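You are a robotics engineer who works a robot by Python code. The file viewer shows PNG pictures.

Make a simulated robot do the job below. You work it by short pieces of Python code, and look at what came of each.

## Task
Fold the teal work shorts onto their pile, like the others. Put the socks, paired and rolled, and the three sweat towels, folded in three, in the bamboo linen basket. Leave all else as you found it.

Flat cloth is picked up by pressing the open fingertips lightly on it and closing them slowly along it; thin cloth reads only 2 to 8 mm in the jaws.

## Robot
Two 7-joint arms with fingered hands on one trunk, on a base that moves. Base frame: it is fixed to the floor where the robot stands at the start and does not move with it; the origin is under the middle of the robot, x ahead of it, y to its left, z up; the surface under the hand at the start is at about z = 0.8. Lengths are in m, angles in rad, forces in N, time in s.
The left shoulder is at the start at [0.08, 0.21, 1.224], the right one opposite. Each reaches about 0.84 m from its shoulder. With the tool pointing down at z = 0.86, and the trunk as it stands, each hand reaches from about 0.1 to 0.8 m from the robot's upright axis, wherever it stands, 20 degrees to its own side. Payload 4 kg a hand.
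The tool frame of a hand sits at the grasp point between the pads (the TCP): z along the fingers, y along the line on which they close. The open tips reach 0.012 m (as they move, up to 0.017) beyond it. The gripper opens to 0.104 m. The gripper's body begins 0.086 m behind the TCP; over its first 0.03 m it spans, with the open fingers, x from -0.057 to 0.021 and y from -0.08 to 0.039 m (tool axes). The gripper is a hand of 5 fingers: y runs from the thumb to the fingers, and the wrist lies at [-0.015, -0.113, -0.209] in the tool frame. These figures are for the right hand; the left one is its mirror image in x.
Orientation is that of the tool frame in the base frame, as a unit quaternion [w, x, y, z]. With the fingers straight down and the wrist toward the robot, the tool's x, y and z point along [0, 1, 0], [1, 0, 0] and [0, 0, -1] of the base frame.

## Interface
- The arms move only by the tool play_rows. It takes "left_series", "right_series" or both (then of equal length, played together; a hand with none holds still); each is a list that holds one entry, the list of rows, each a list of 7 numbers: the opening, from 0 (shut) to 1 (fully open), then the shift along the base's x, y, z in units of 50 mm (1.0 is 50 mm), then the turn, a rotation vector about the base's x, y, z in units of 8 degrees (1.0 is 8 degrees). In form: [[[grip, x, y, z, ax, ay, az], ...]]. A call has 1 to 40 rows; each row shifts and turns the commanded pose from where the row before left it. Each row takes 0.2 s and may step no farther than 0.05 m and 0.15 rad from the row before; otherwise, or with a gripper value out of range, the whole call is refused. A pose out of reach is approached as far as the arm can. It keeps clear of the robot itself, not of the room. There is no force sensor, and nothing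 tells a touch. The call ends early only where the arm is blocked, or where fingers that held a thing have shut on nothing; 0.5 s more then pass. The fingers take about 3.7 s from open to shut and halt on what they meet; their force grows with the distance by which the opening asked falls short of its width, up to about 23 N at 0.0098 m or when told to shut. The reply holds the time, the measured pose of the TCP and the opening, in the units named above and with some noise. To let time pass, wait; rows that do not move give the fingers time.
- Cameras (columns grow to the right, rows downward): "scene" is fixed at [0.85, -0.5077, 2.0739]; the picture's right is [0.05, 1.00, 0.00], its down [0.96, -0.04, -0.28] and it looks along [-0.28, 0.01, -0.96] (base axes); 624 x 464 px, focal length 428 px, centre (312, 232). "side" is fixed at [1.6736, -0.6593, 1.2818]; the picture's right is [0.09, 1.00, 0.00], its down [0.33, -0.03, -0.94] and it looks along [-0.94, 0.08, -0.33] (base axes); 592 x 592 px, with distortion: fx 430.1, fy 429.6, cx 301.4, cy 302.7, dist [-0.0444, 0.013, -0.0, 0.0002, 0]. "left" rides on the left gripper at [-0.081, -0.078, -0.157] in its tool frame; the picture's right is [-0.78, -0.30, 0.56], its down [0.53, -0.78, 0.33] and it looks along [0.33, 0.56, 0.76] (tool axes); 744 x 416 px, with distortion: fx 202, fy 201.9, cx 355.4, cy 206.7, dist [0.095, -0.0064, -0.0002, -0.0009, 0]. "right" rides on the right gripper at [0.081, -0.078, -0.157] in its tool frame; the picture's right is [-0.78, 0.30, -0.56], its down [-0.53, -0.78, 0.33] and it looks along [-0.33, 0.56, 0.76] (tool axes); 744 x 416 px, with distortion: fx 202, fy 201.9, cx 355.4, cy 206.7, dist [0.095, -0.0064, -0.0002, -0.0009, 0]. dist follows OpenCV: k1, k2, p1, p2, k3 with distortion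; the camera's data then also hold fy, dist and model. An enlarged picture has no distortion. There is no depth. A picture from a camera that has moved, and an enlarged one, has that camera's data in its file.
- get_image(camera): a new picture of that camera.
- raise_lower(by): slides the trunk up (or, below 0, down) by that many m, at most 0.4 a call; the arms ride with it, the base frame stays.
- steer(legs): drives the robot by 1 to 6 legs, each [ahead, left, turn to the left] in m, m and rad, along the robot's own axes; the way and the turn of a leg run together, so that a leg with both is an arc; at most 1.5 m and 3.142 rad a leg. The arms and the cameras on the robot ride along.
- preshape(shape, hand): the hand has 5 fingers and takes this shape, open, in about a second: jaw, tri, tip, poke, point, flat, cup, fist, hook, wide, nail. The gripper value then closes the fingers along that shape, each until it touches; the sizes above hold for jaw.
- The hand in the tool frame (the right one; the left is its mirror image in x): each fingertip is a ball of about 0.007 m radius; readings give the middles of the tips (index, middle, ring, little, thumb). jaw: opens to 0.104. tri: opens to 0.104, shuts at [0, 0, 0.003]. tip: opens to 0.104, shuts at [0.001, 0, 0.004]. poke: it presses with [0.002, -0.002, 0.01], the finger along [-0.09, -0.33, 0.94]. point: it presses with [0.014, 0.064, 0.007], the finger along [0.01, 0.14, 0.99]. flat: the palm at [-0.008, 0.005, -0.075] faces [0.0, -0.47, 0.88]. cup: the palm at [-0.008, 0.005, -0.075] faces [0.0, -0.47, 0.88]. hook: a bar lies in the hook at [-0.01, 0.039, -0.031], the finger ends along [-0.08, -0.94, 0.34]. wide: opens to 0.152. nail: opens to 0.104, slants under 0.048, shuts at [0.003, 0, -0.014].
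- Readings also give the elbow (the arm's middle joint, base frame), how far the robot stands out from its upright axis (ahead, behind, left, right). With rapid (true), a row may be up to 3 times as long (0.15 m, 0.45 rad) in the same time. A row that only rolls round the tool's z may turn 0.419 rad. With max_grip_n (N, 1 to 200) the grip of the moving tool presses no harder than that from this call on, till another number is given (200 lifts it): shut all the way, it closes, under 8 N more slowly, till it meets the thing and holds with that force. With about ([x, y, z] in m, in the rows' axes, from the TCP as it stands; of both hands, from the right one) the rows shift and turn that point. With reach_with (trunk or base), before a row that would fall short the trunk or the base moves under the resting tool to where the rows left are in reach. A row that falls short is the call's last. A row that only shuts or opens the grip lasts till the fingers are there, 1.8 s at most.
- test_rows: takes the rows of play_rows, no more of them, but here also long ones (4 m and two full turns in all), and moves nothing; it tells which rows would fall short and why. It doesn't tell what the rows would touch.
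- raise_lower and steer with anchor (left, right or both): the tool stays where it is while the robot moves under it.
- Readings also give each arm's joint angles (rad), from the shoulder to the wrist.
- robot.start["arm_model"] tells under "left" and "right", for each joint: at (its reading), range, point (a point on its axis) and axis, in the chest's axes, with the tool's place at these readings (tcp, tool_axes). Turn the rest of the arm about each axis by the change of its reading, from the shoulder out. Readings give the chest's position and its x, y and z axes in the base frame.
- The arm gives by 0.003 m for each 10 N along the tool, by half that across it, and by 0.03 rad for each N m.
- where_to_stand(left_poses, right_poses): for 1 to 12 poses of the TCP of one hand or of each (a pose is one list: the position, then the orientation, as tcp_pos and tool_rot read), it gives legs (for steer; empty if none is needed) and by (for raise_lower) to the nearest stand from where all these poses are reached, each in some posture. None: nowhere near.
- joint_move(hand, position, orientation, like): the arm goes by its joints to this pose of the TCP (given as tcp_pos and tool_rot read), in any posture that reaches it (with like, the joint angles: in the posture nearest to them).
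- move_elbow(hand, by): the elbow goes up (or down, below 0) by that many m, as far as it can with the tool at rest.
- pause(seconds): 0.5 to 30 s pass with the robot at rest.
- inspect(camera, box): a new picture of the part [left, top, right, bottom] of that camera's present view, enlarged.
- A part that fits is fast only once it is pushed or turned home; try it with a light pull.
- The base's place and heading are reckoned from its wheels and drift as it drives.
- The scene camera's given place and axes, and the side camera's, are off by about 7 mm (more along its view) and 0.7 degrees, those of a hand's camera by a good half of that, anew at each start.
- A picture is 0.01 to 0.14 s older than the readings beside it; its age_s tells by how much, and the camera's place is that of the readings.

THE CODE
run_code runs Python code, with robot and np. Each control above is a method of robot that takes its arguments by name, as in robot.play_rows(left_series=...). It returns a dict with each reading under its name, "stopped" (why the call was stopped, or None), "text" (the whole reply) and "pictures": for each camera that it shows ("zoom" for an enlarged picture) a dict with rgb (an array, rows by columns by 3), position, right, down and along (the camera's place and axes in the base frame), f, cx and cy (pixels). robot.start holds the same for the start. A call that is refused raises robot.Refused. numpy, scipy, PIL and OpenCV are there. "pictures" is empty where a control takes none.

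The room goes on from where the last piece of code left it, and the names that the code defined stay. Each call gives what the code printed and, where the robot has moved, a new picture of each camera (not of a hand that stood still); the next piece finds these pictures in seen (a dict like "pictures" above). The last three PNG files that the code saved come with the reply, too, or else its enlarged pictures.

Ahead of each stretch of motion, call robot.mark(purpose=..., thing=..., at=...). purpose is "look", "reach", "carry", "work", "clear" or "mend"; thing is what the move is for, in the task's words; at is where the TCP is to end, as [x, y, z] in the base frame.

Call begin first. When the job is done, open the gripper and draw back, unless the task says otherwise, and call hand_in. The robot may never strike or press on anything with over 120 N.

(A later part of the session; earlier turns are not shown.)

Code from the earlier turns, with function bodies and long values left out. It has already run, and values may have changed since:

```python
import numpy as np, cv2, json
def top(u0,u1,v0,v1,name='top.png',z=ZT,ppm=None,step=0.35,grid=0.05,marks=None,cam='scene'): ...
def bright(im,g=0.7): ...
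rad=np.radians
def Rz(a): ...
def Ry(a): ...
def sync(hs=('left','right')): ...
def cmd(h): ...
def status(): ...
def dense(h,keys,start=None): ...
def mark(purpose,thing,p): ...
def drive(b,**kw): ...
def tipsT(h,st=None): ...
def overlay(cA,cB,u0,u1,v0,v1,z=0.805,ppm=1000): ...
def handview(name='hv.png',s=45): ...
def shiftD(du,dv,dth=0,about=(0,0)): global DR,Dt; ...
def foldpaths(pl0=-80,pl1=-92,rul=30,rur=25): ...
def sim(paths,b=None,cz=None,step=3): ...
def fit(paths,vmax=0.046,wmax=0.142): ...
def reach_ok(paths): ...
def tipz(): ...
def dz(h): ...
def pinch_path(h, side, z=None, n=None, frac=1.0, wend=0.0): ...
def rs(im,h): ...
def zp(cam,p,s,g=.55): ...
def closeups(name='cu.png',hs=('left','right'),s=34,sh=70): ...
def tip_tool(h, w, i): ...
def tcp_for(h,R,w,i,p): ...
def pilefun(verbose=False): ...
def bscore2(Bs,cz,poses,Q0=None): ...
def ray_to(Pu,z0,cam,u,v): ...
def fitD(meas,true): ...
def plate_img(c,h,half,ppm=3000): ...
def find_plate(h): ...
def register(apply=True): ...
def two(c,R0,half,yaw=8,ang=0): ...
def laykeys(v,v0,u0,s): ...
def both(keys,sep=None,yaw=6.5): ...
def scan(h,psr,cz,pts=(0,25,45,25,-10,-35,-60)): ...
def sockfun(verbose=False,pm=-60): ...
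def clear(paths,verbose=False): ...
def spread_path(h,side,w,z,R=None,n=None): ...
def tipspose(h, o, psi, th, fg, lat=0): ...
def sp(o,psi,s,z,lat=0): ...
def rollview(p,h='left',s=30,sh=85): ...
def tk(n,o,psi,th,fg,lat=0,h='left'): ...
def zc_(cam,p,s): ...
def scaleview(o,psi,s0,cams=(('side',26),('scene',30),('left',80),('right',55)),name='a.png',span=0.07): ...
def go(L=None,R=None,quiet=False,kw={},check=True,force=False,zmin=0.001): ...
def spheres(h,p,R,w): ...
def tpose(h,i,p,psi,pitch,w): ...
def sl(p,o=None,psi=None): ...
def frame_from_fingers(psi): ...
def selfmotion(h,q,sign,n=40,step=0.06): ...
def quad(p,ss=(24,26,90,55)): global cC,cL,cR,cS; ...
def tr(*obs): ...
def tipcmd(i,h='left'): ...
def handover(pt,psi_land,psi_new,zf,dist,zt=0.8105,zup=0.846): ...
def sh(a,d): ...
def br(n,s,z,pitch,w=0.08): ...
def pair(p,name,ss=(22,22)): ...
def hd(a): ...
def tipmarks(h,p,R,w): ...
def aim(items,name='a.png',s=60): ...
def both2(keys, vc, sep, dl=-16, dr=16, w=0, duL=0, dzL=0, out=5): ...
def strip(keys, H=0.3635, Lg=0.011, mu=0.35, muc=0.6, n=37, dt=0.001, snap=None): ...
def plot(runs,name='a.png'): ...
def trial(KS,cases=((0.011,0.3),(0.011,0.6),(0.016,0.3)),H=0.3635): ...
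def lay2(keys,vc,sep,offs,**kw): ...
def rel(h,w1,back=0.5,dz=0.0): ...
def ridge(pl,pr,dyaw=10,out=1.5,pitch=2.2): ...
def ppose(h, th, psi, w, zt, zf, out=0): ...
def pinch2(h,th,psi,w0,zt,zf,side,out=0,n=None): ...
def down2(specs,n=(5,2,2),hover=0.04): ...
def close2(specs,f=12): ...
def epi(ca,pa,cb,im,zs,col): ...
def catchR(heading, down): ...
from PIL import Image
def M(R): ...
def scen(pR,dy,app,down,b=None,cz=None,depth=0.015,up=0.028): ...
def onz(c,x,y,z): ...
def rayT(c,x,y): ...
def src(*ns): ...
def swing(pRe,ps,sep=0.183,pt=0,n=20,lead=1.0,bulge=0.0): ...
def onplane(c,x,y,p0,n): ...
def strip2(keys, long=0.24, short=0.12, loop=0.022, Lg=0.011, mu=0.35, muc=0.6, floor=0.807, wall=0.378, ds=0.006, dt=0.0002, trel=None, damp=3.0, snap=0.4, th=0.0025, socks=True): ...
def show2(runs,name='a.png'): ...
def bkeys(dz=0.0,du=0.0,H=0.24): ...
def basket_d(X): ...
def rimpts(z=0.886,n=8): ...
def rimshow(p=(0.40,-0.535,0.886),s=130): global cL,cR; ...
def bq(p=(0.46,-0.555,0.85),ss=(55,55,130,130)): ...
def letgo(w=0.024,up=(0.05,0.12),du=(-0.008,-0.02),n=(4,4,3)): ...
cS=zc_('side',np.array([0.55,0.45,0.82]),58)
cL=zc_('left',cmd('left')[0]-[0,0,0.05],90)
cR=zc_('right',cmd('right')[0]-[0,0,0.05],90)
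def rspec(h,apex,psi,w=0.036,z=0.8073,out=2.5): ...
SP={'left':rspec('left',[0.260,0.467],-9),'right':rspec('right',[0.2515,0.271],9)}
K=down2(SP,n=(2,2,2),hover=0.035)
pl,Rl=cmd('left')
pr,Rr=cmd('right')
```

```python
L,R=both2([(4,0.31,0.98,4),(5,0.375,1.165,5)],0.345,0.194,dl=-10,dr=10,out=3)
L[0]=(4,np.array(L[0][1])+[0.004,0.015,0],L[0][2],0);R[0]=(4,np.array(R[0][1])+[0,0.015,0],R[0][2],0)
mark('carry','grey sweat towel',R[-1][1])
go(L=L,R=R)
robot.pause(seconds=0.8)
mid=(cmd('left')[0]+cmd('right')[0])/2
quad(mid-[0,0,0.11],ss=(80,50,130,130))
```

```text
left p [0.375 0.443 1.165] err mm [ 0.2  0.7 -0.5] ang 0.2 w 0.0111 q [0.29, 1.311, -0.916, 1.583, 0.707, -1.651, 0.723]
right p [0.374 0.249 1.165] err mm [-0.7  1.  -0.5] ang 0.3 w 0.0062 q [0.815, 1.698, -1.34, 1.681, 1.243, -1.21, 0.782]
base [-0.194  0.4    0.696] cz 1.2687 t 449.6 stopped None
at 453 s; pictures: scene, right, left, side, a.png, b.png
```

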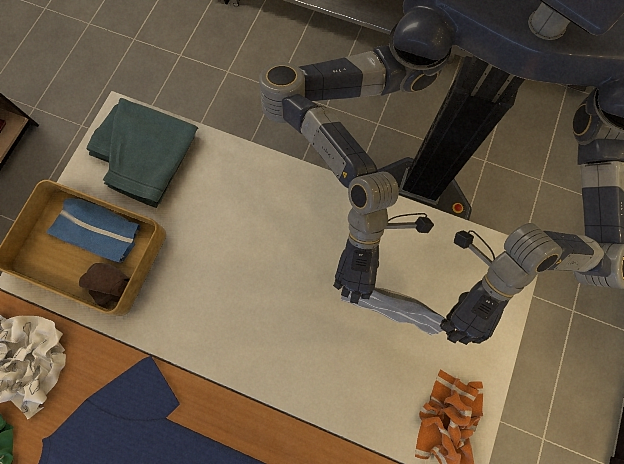

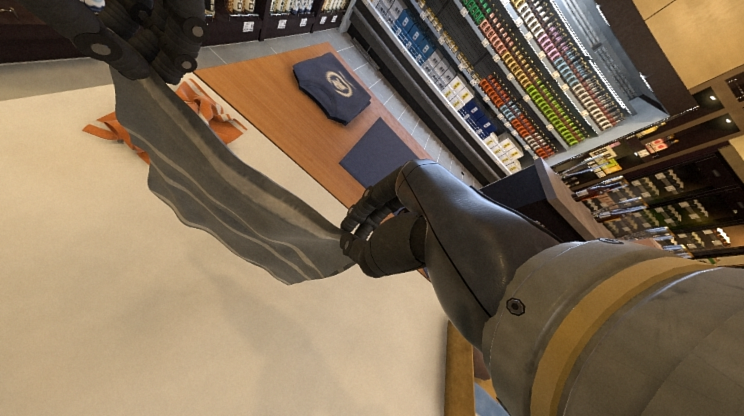

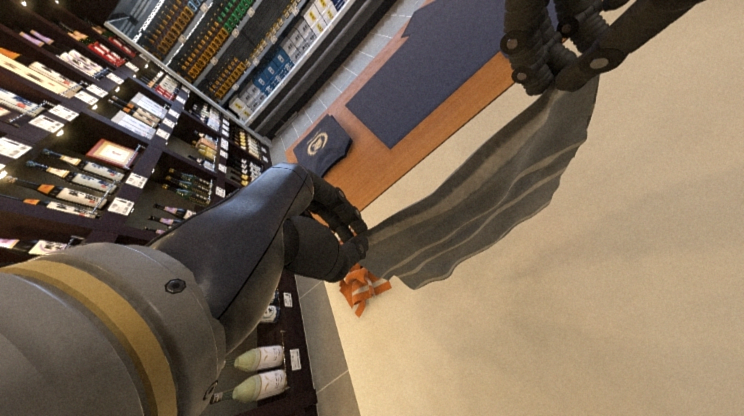

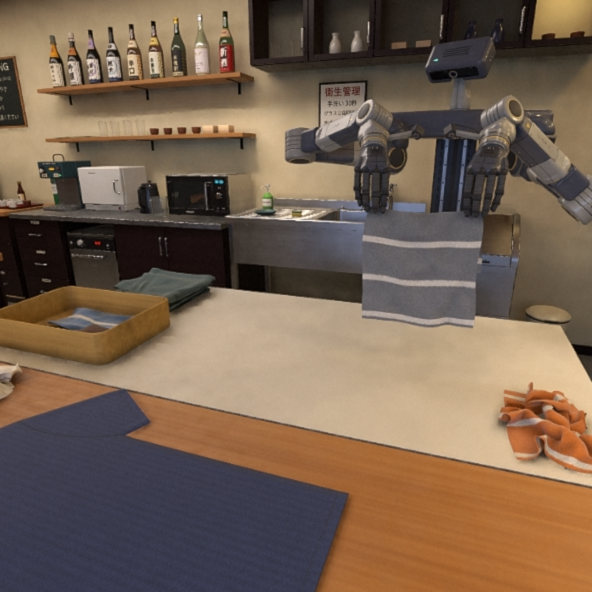

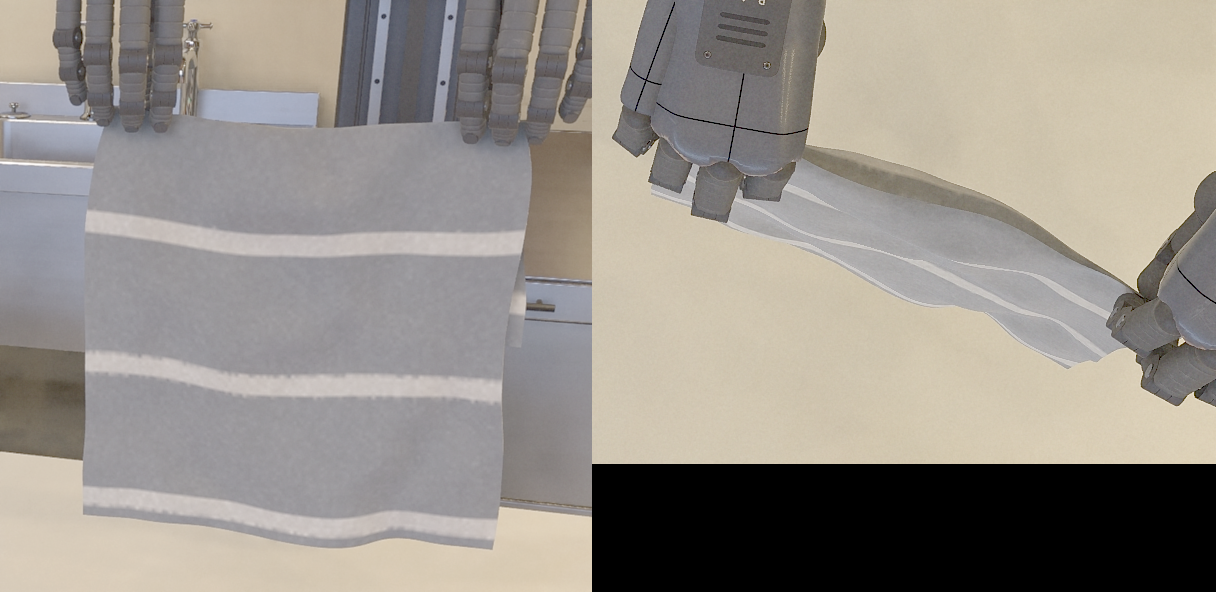

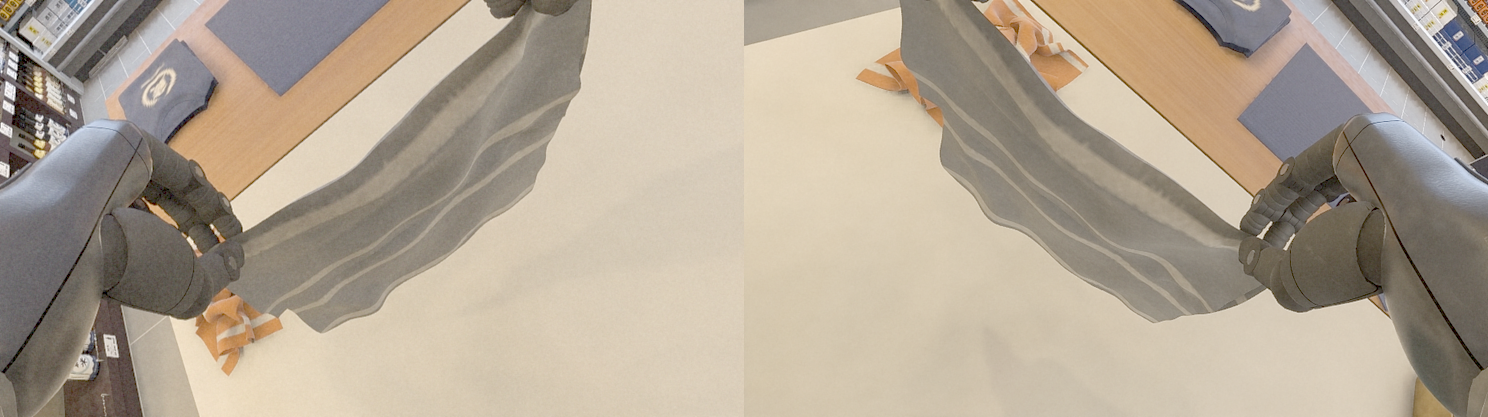

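```python
nrm=hd(0);p0=mid+[0.004,0,0]
for nm,(x,y) in dict(s3R=(86,221),s3L=(525,242),s4R=(86,361),s4L=(502,391),BR=(83,514),BL=(493,549),Bm=(330,547),shortL=(521,347),topm=(300,128),tipR=(161,131),tipL=(470,142)).items():
    print(nm,onplane(cS,x,y,p0,nrm))
mark('carry','grey sweat towel',[0.385,-0.64,1.165])
drive([-0.19,-0.445,-3.0])
register(apply=False)
rimshow()
```

```text
s3R [0.379 0.213 1.096]
s3L [0.379 0.472 1.1  ]
s4R [0.379 0.217 1.004]
s4L [0.379 0.471 1.009]
BR [0.379 0.22  0.897]
BL [0.379 0.478 0.908]
Bm [0.379 0.382 0.895]
shortL [0.379 0.478 1.037]
topm [0.379 0.339 1.16 ]
tipR [0.379 0.257 1.154]
tipL [0.379 0.435 1.156]
left p [ 0.375 -0.442  1.165] err mm [0. 0. 0.] ang 0.0 w 0.0111 q [0.288, 1.311, -0.915, 1.581, 0.707, -1.649, 0.723]
right p [ 0.357 -0.634  1.164] err mm [0. 0. 0.] ang 0.0 w 0.0062 q [0.813, 1.698, -1.34, 1.681, 1.241, -1.21, 0.782]
base [-0.204 -0.435 -4.346] cz 1.2687 t 457.8 stopped None
left off mm [10.  -0.8] ncc 0.87
at 458 s; pictures: scene, right, left, side, a.png, b.png
```

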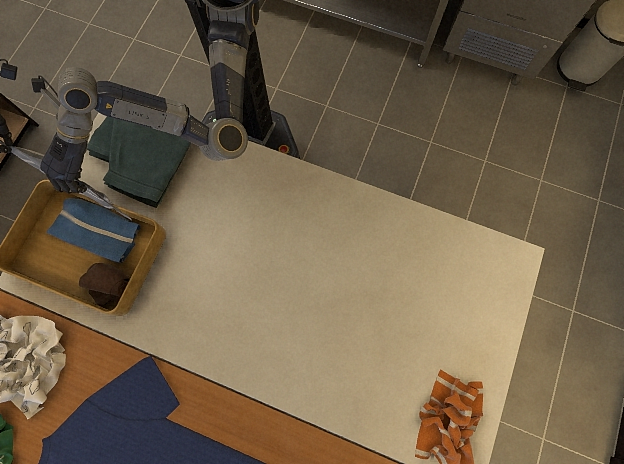

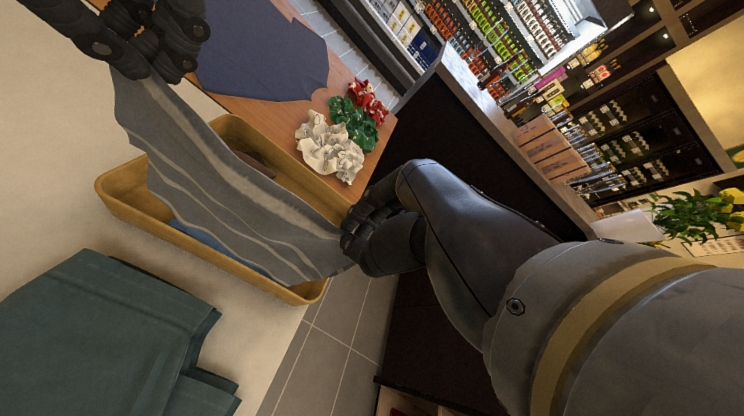

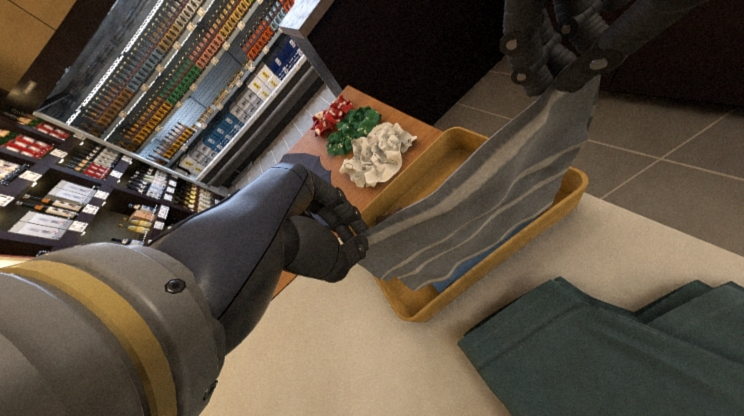

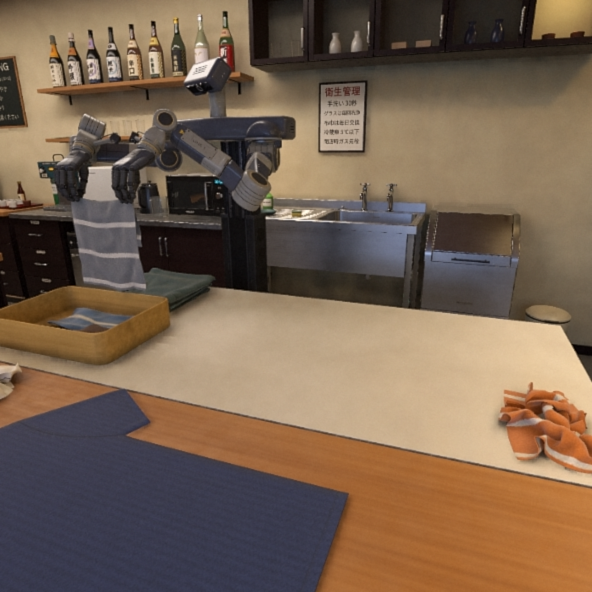

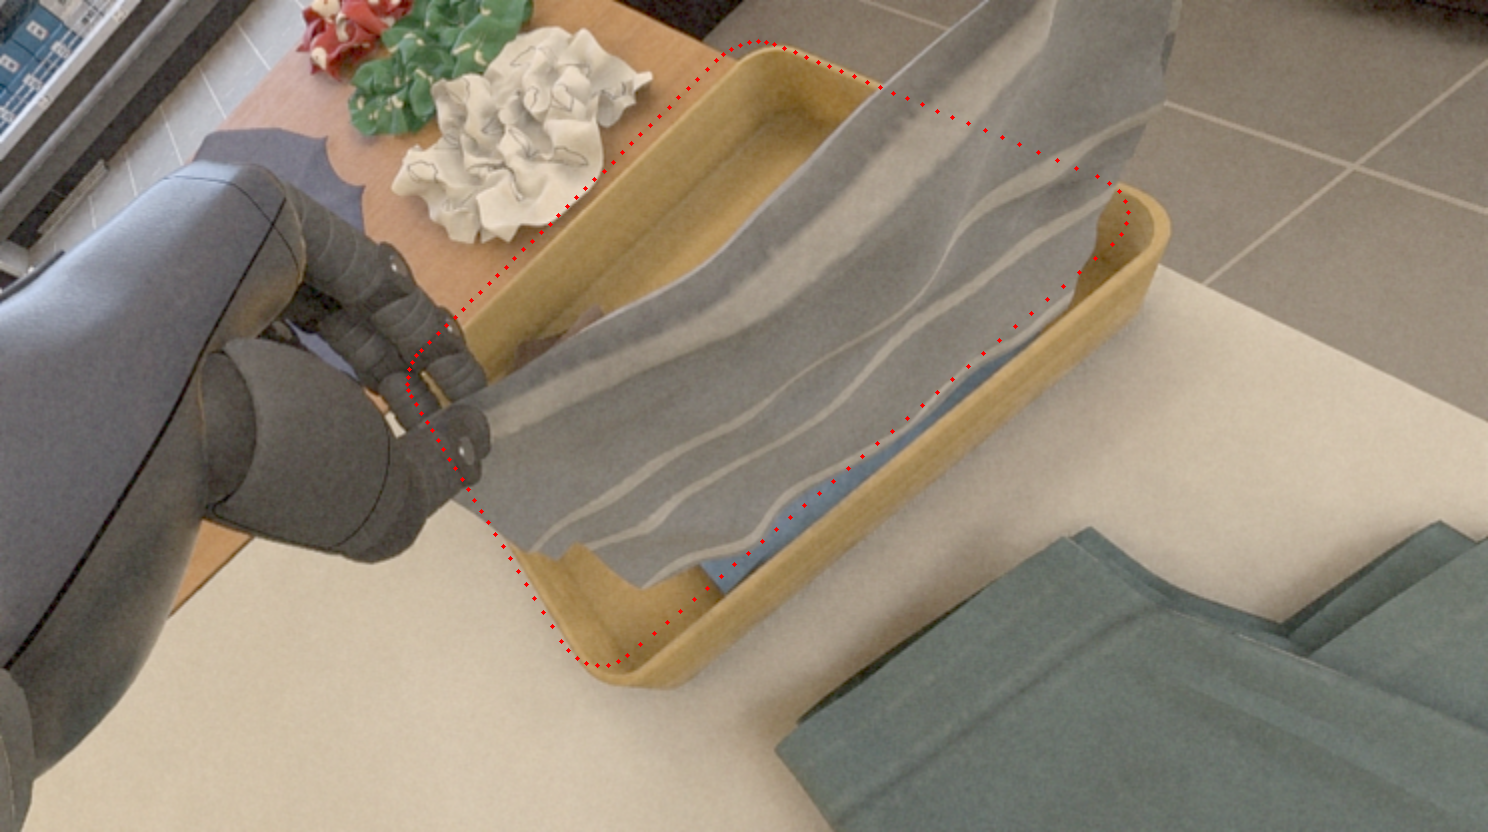

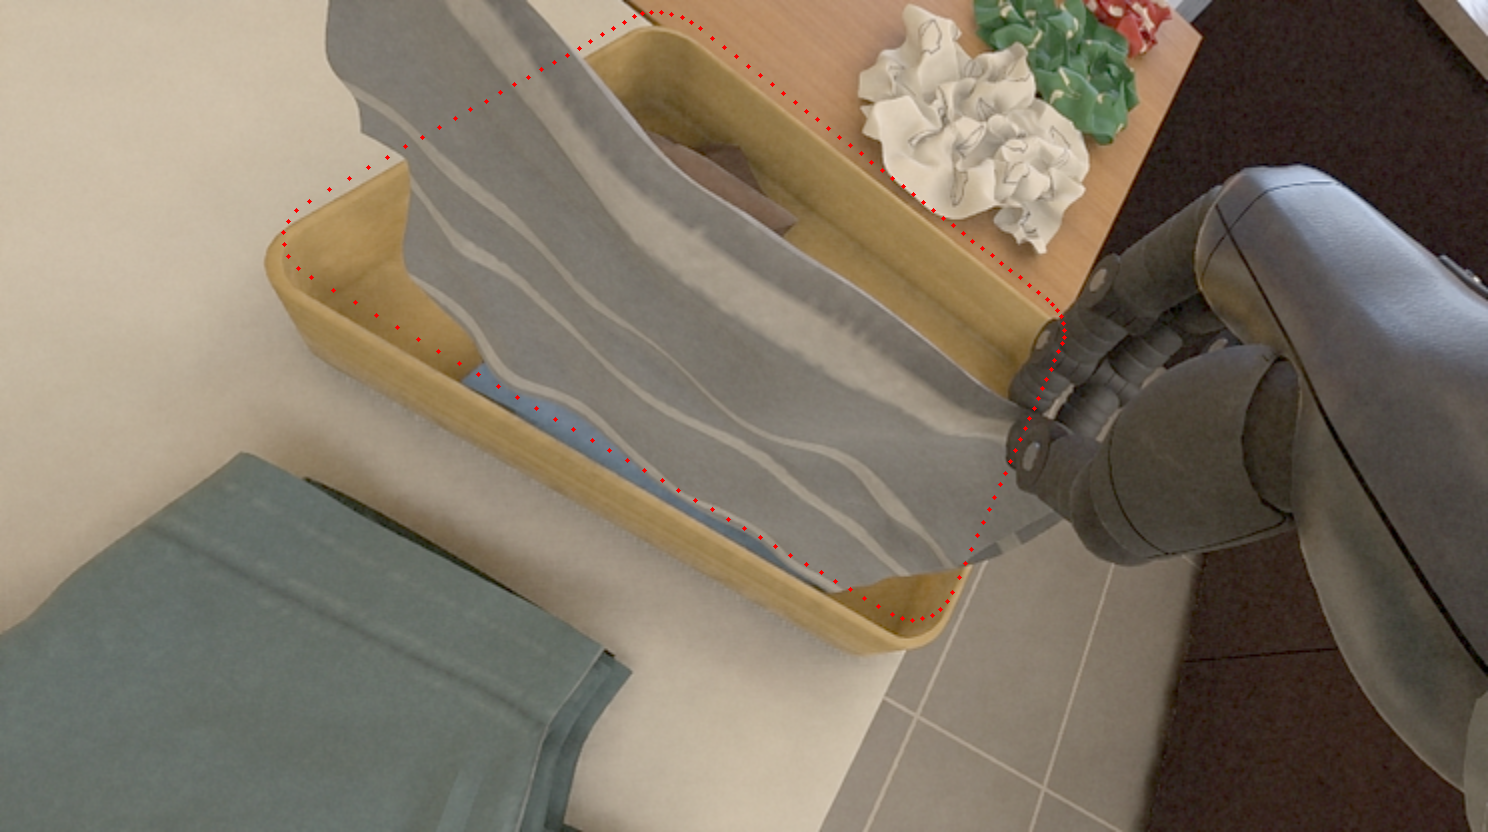

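```python
from scipy.optimize import least_squares
def rimfit(obs):
    P=np.array([onz(c,x/2,y/2,0.886)[:2] for c,x,y,_ in obs]);off=np.array([o[3] for o in obs]);c0=np.array([0.5145,-0.536])
    def sd(X):
        q=np.abs(X-c0)-np.array([0.1435,0.199])+0.03;return np.linalg.norm(np.maximum(q,0),axis=1)+np.minimum(q.max(1),0)-0.03
    f=lambda p:sd((P-c0)@Rz(p[2])[:2,:2].T+c0+p[:2])-off
    r=least_squares(f,[0,0,0]);print(np.round(r.x[:2],4),round(np.degrees(r.x[2]),2),np.round(r.fun*1e3,1));return r.x
obs=[(cL,1170,230,0),(cL,630,686,0),(cL,600,182,0),(cL,500,283,0),(cL,780,46,0),(cL,850,75,0),(cL,562,628,0),(cL,900,450,-0.005),(cL,732,590,-0.005),(cL,1070,308,-0.005),
     (cR,470,385,-0.005),(cR,700,522,-0.005),(cR,265,262,0),(cR,900,652,0),(cR,340,195,0),(cR,800,116,0),(cR,950,235,0),(cR,655,27,0),(cR,958,600,0)]
x=rimfit(obs)
```

```text
[0.013 0.004] 0.3 [ 2.4  3.4  7.1  4.  -3.2 -4.4 -1.2  1.7  1.7  1.6 -0.8  0.8  0.3  4.4 -0.8  3.9  2.3 -3.2  1.7]
at 458 s; pictures: none, as the robot has not moved
```

```python
shiftD(0.0125,0.002,rad(0.3),(0.5145,-0.536));sync();status()
VC=-0.549;SEP=0.194;kw2=dict(dl=-10,dr=10,out=3)
L,R=lay2([(3,0.395,1.163,5),(2,0.393,1.135,6),(2,0.388,1.108,7)],VC,SEP,[(0,-0.004),(0,-0.006),(0,-0.006)],**kw2)
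mark('carry','grey sweat towel',R[-1][1])
go(L=L,R=R)
rimshow((0.39,-0.545,0.89),140)
cS=zc_('side',np.array([0.394,-0.555,0.93]),60);cC=zc_('scene',np.array([0.40,-0.53,0.9]),60)
Image.fromarray(np.hstack([bright(cS['rgb'],.55),np.pad(bright(cC['rgb'],.55),((0,128),(0,0),(0,0)))])).save('c.png')
```

```text
left p [ 0.387 -0.441  1.165] err mm [0. 0. 0.] ang 0.0 w 0.0111 q [0.288, 1.311, -0.915, 1.581, 0.707, -1.649, 0.723]
right p [ 0.37  -0.633  1.164] err mm [0. 0. 0.] ang 0.0 w 0.0062 q [0.813, 1.698, -1.34, 1.681, 1.241, -1.21, 0.782]
base [-0.192 -0.437 -4.046] cz 1.2687 t 457.8 stopped None
left p [ 0.388 -0.453  1.102] err mm [-0.4 -0.7 -0.3] ang 0.4 w 0.0111 q [0.279, 1.173, -1.037, 1.618, 0.518, -1.578, 0.846]
right p [ 0.387 -0.646  1.109] err mm [-0.6  0.2  0.6] ang 0.2 w 0.0062 q [0.85, 1.552, -1.429, 1.66, 1.141, -1.044, 0.653]
base [-0.192 -0.437 -4.046] cz 1.2681 t 460.4 stopped None
at 461 s; pictures: scene, right, left, side, a.png, b.png, c.png
```

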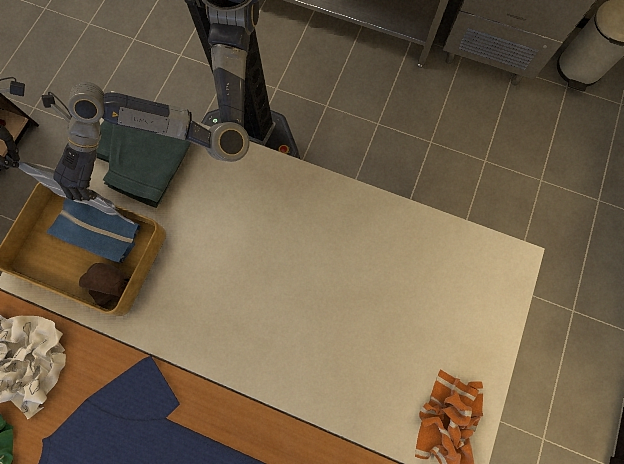

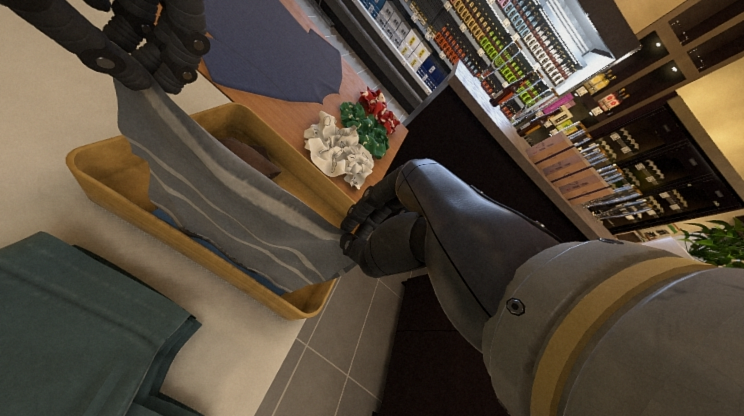

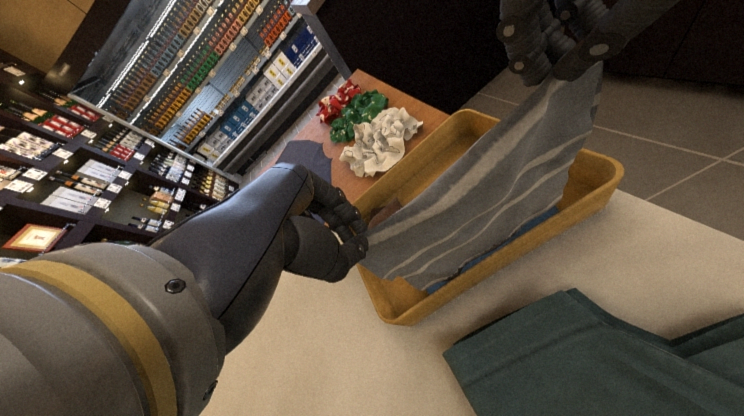

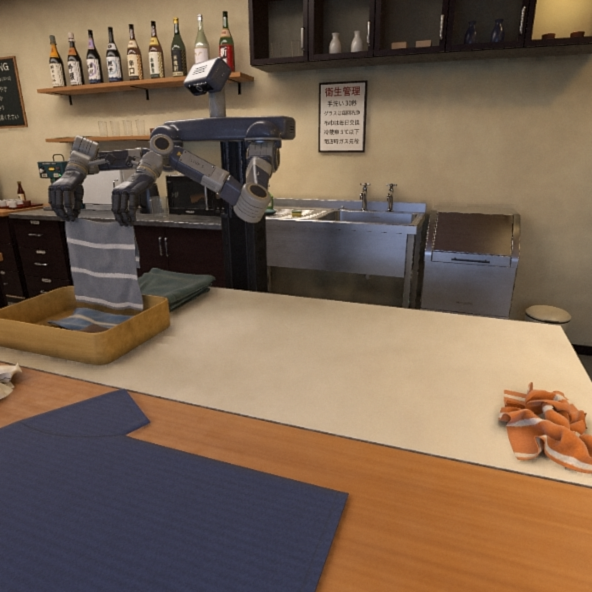

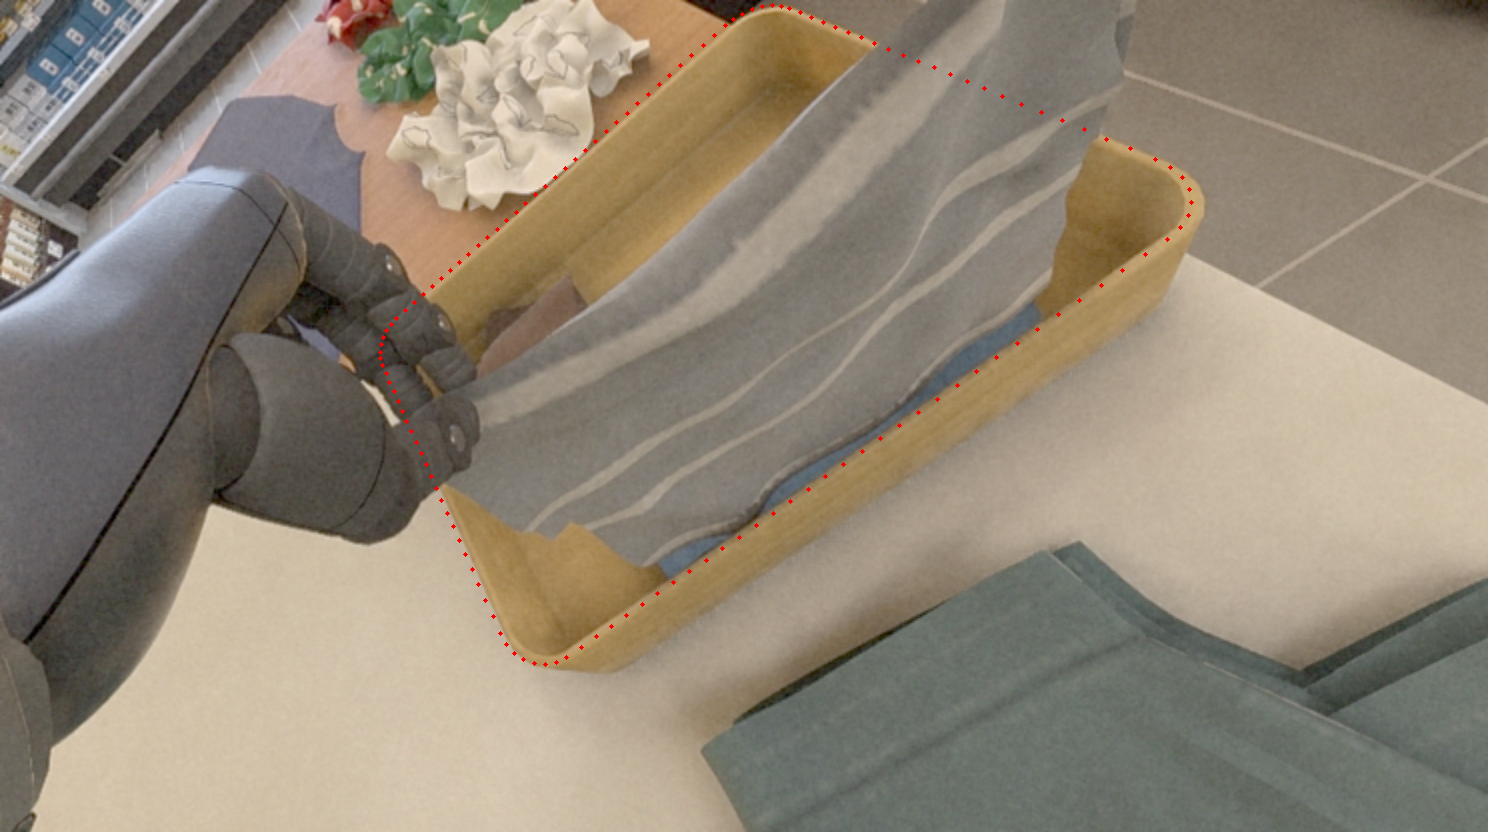

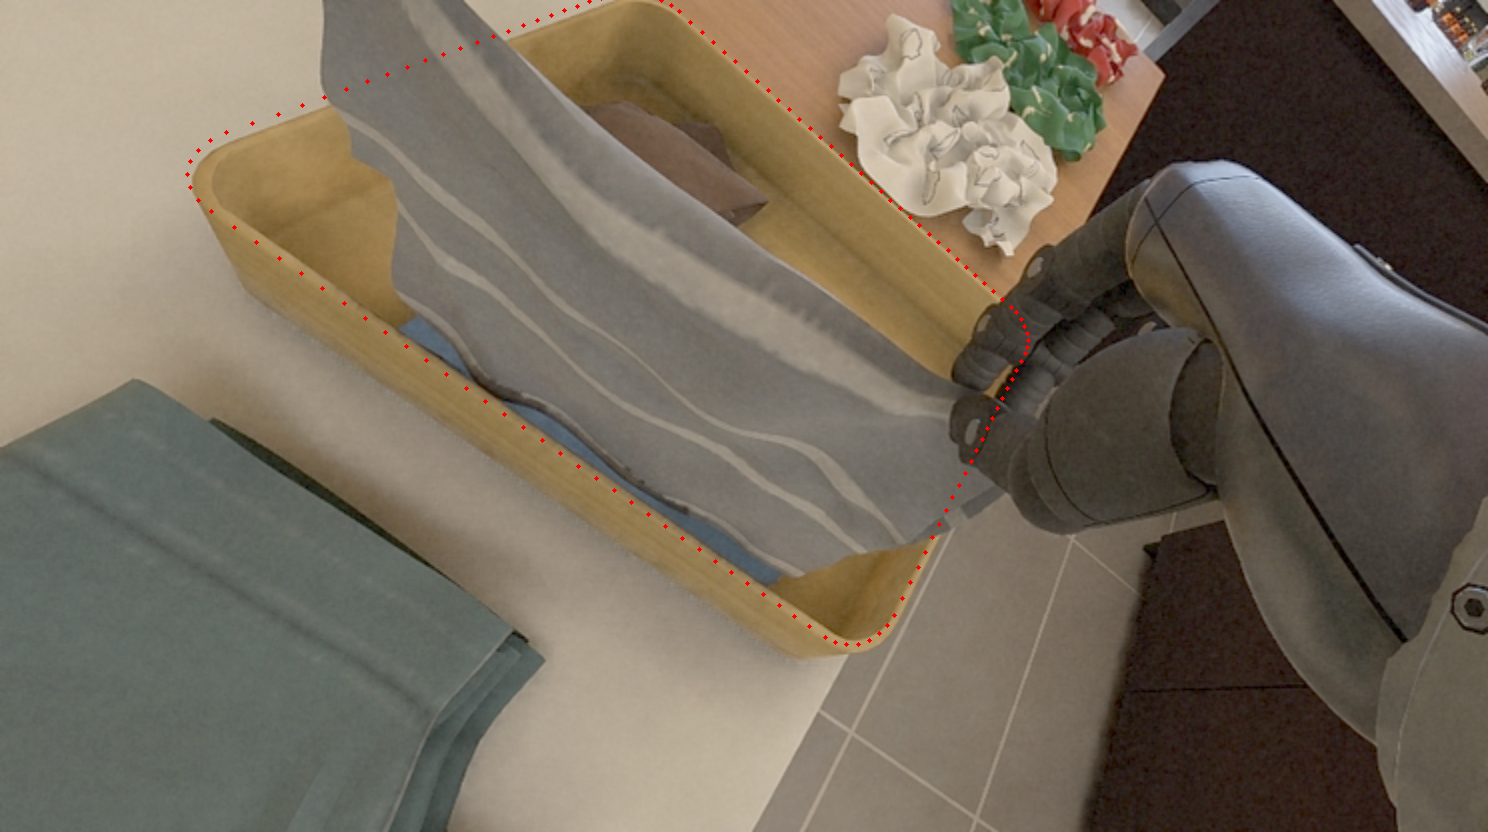

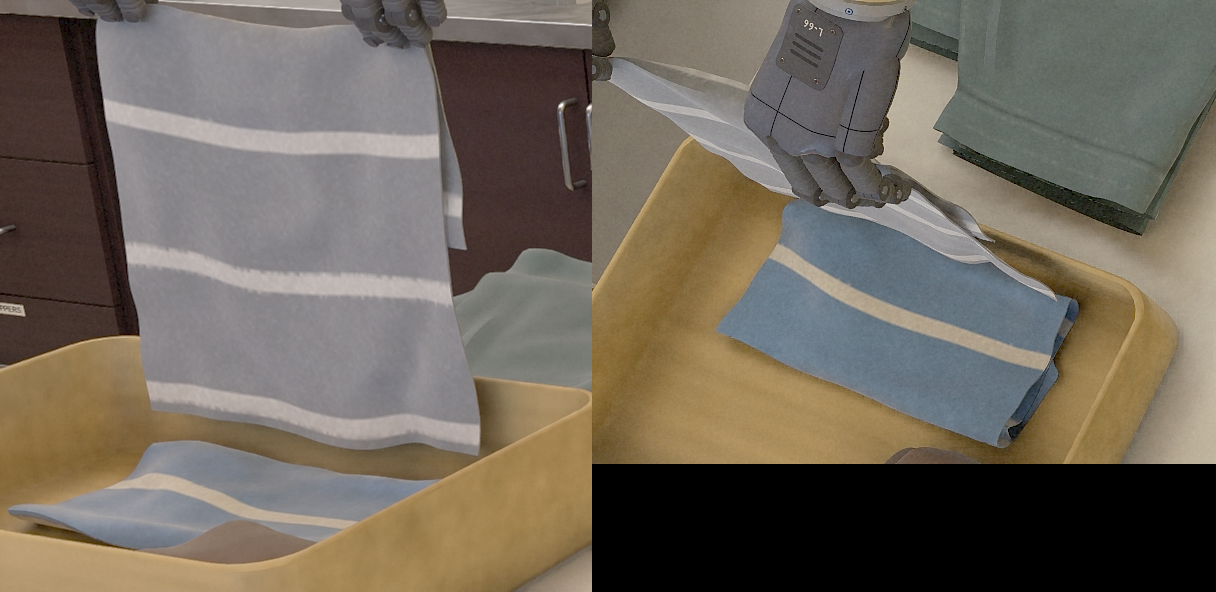

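```python
ks=[(2,0.390,1.090,8),(2,0.416,1.069,9),(3,0.472,1.018,11),(3,0.524,0.963,13)]
L,R=lay2(ks,VC,SEP,[(0,-0.006)]*4,**kw2)
mark('work','grey sweat towel',R[-1][1])
go(L=L,R=R)
bq()
```

```text
left p [ 0.524 -0.452  0.957] err mm [-0.4 -0.  -0. ] ang 0.3 w 0.0062 q [0.182, 1.049, -1.133, 1.0, 0.34, -0.894, 0.771]
right p [ 0.524 -0.646  0.963] err mm [ 0.2 -0.1 -0. ] ang 0.2 w 0.0062 q [0.522, 1.286, -1.574, 1.0, 0.998, -0.574, 0.449]
base [-0.192 -0.437 -4.046] cz 1.2683 t 463.8 stopped None
at 464 s; pictures: scene, right, left, side, a.png, b.png
```

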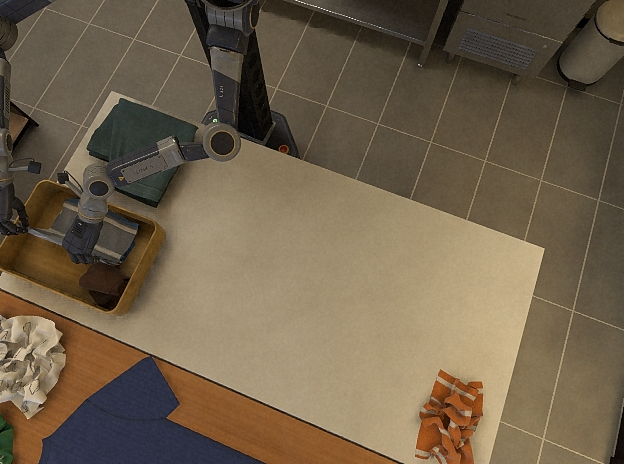

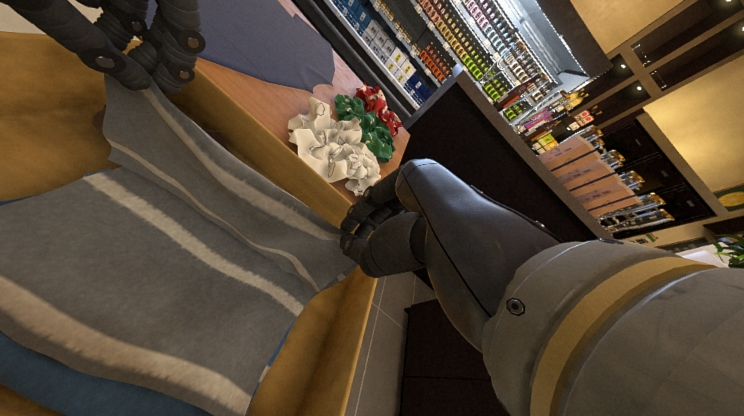

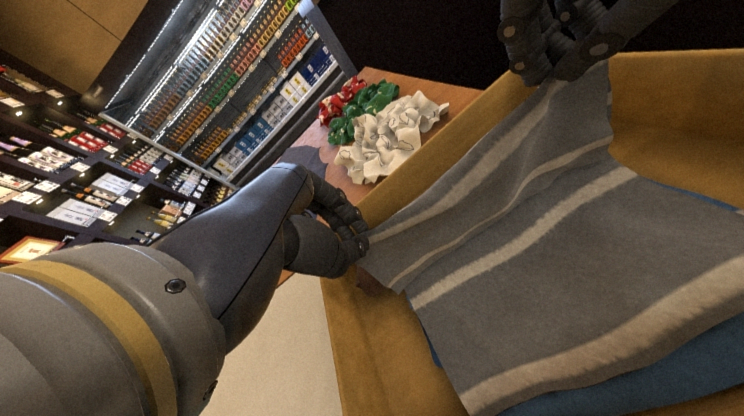

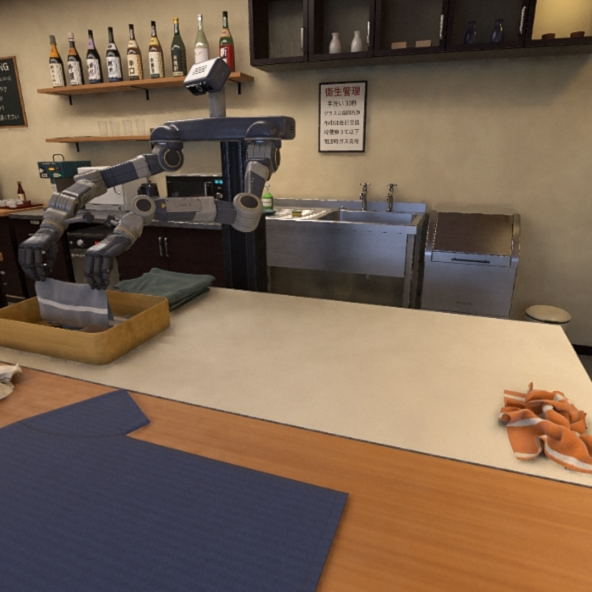

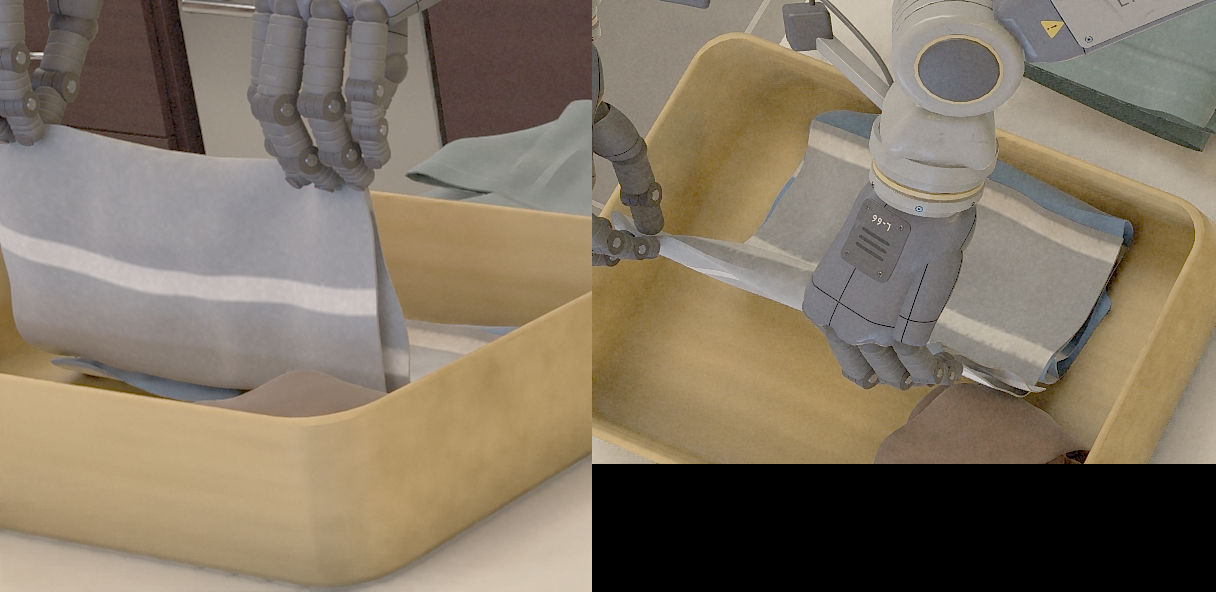

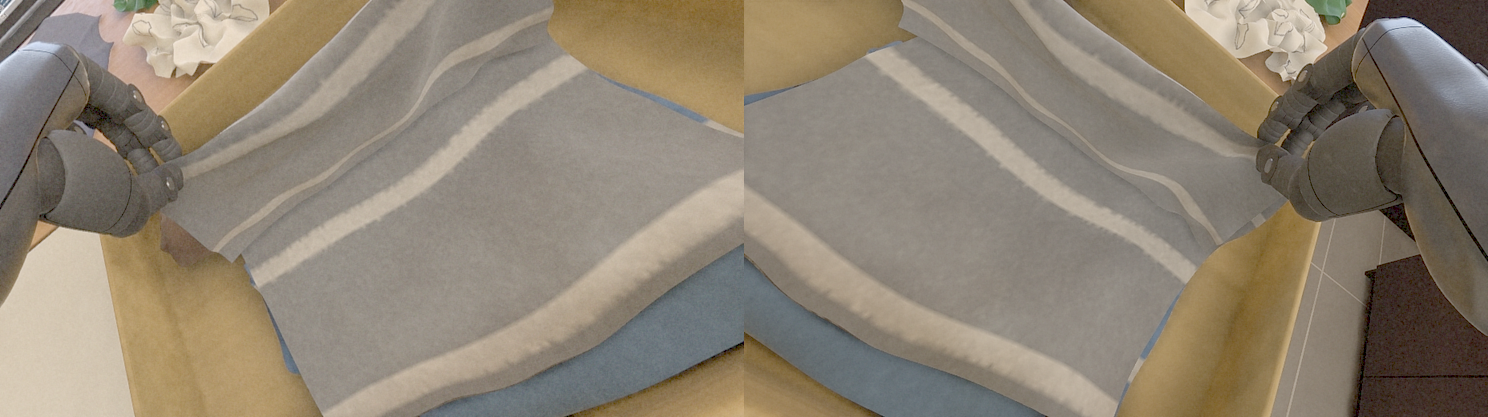

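```python
ks=[(2,0.520,0.941,11),(2,0.487,0.919,8),(2,0.451,0.894,4),(3,0.419,0.868,1)]
L,R=lay2(ks,VC,SEP,[(0,-0.006),(0.001,-0.006),(0.002,-0.006),(0.002,-0.006)],**kw2)
P=fit({'left':dense('left',L),'right':dense('right',R)});print(np.round(clear(P)[2],3))
mark('work','grey sweat towel',R[-1][1])
go(L=L,R=R)
bq((0.45,-0.555,0.84),ss=(55,55,150,150))
```

```text
[0.08  0.07  0.061 0.052 0.043 0.036 0.033 0.021 0.011]
left p [ 0.42  -0.452  0.863] err mm [-0.9  0.1  0.6] ang 0.3 w 0.0062 q [0.278, 0.822, -1.211, 1.183, 0.316, -1.011, 0.817]
right p [ 0.419 -0.646  0.869] err mm [-0.2 -0.2  0.6] ang 0.3 w 0.0062 q [0.691, 1.126, -1.691, 1.22, 0.887, -0.681, 0.546]
base [-0.192 -0.437 -4.046] cz 1.2696 t 466.7 stopped None
at 467 s; pictures: scene, right, left, side, a.png, b.png
```

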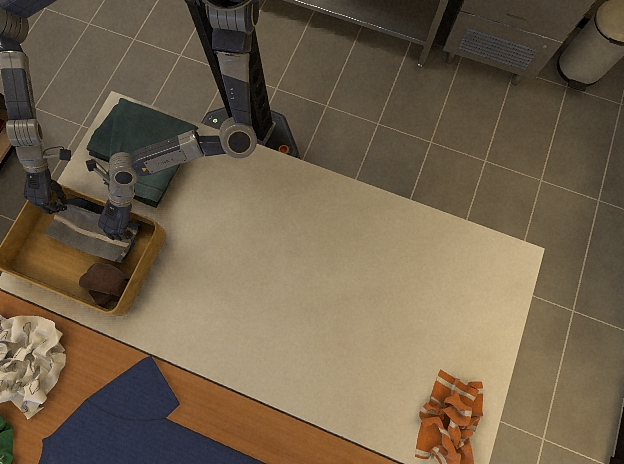

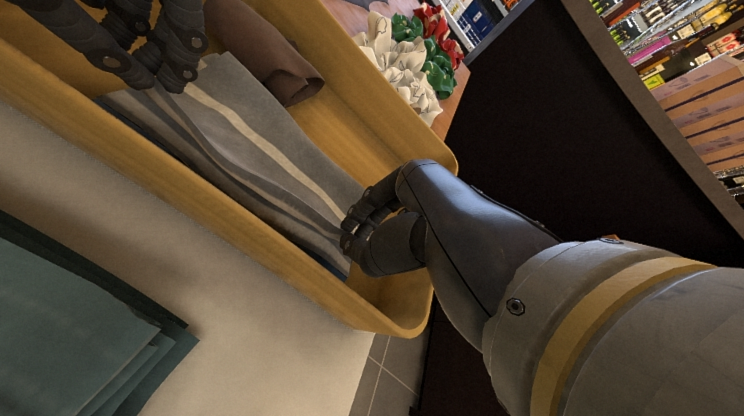

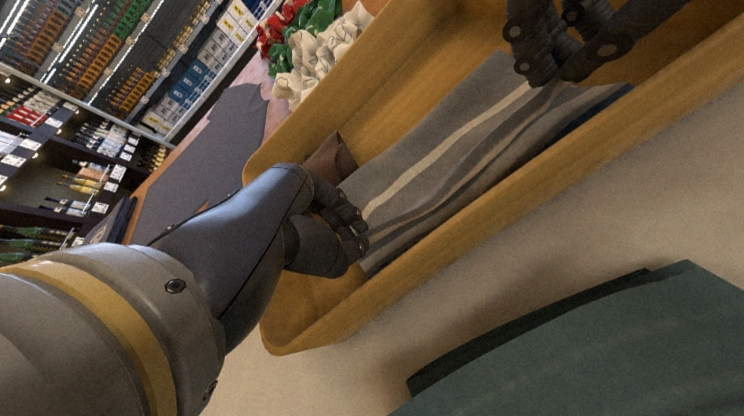

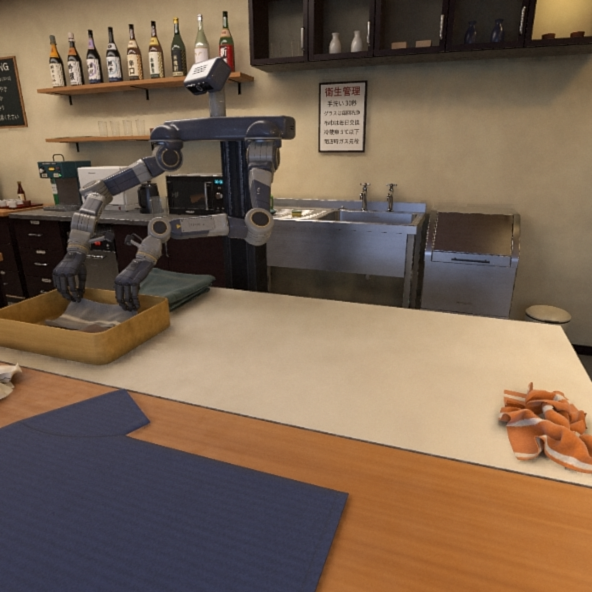

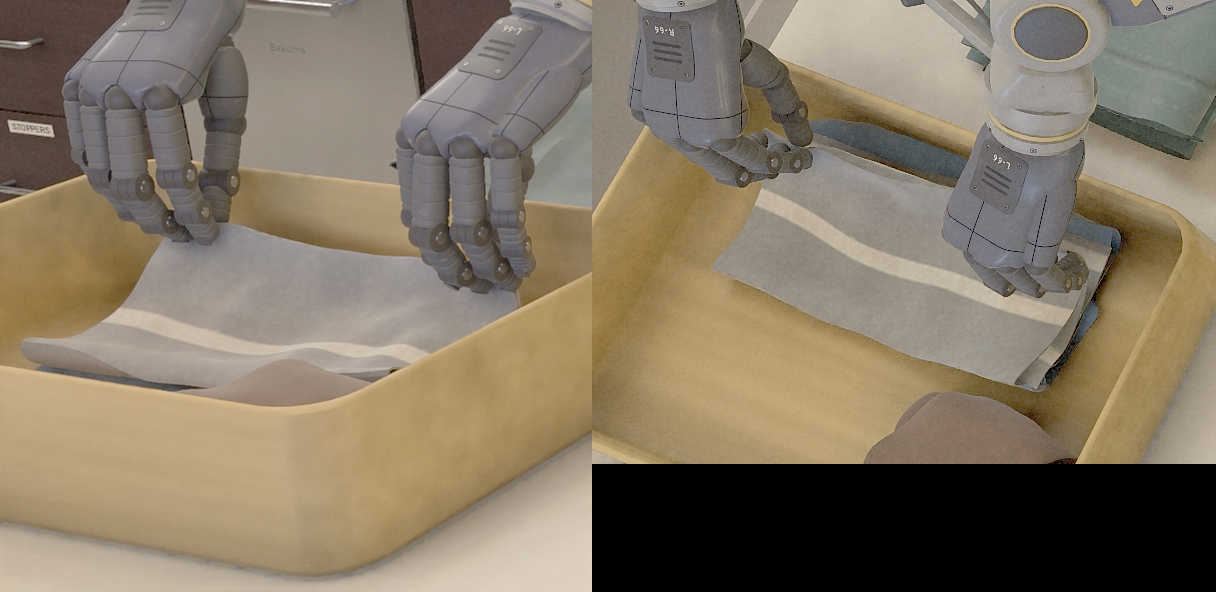

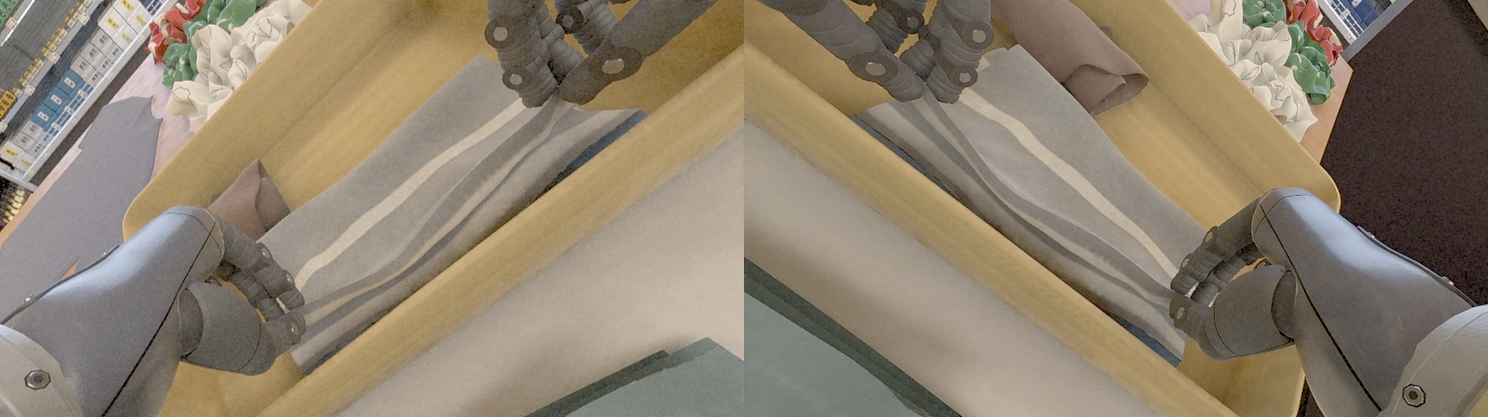

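```python
K=letgo(up=(0.045,0.10));P=fit({h:dense(h,K[h]) for h in K});print(np.round(clear(P)[2],3))
mark('clear','grey sweat towel',K['right'][-1][1])
go(L=K['left'],R=K['right'])
bq((0.45,-0.555,0.83),ss=(45,50,130,130))
top(0.35,0.58,-0.73,-0.35,name='c.png',z=0.828,grid=0.02)
```

```text
[0.011 0.011 0.01  0.008 0.008 0.009 0.014 0.016 0.019 0.029 0.046 0.066]
left p [ 0.407 -0.453  0.963] err mm [-0.6 -0.1  0.5] ang 0.2 w 0.0319 q [0.307, 0.955, -1.168, 1.41, 0.428, -1.283, 0.819]
right p [ 0.405 -0.646  0.969] err mm [-0.3 -0.9  1. ] ang 0.3 w 0.0322 q [0.764, 1.312, -1.616, 1.449, 1.0, -0.88, 0.599]
base [-0.192 -0.437 -4.046] cz 1.2688 t 470.0 stopped None
at 470 s; pictures: scene, right, left, side, a.png, b.png, c.png
```

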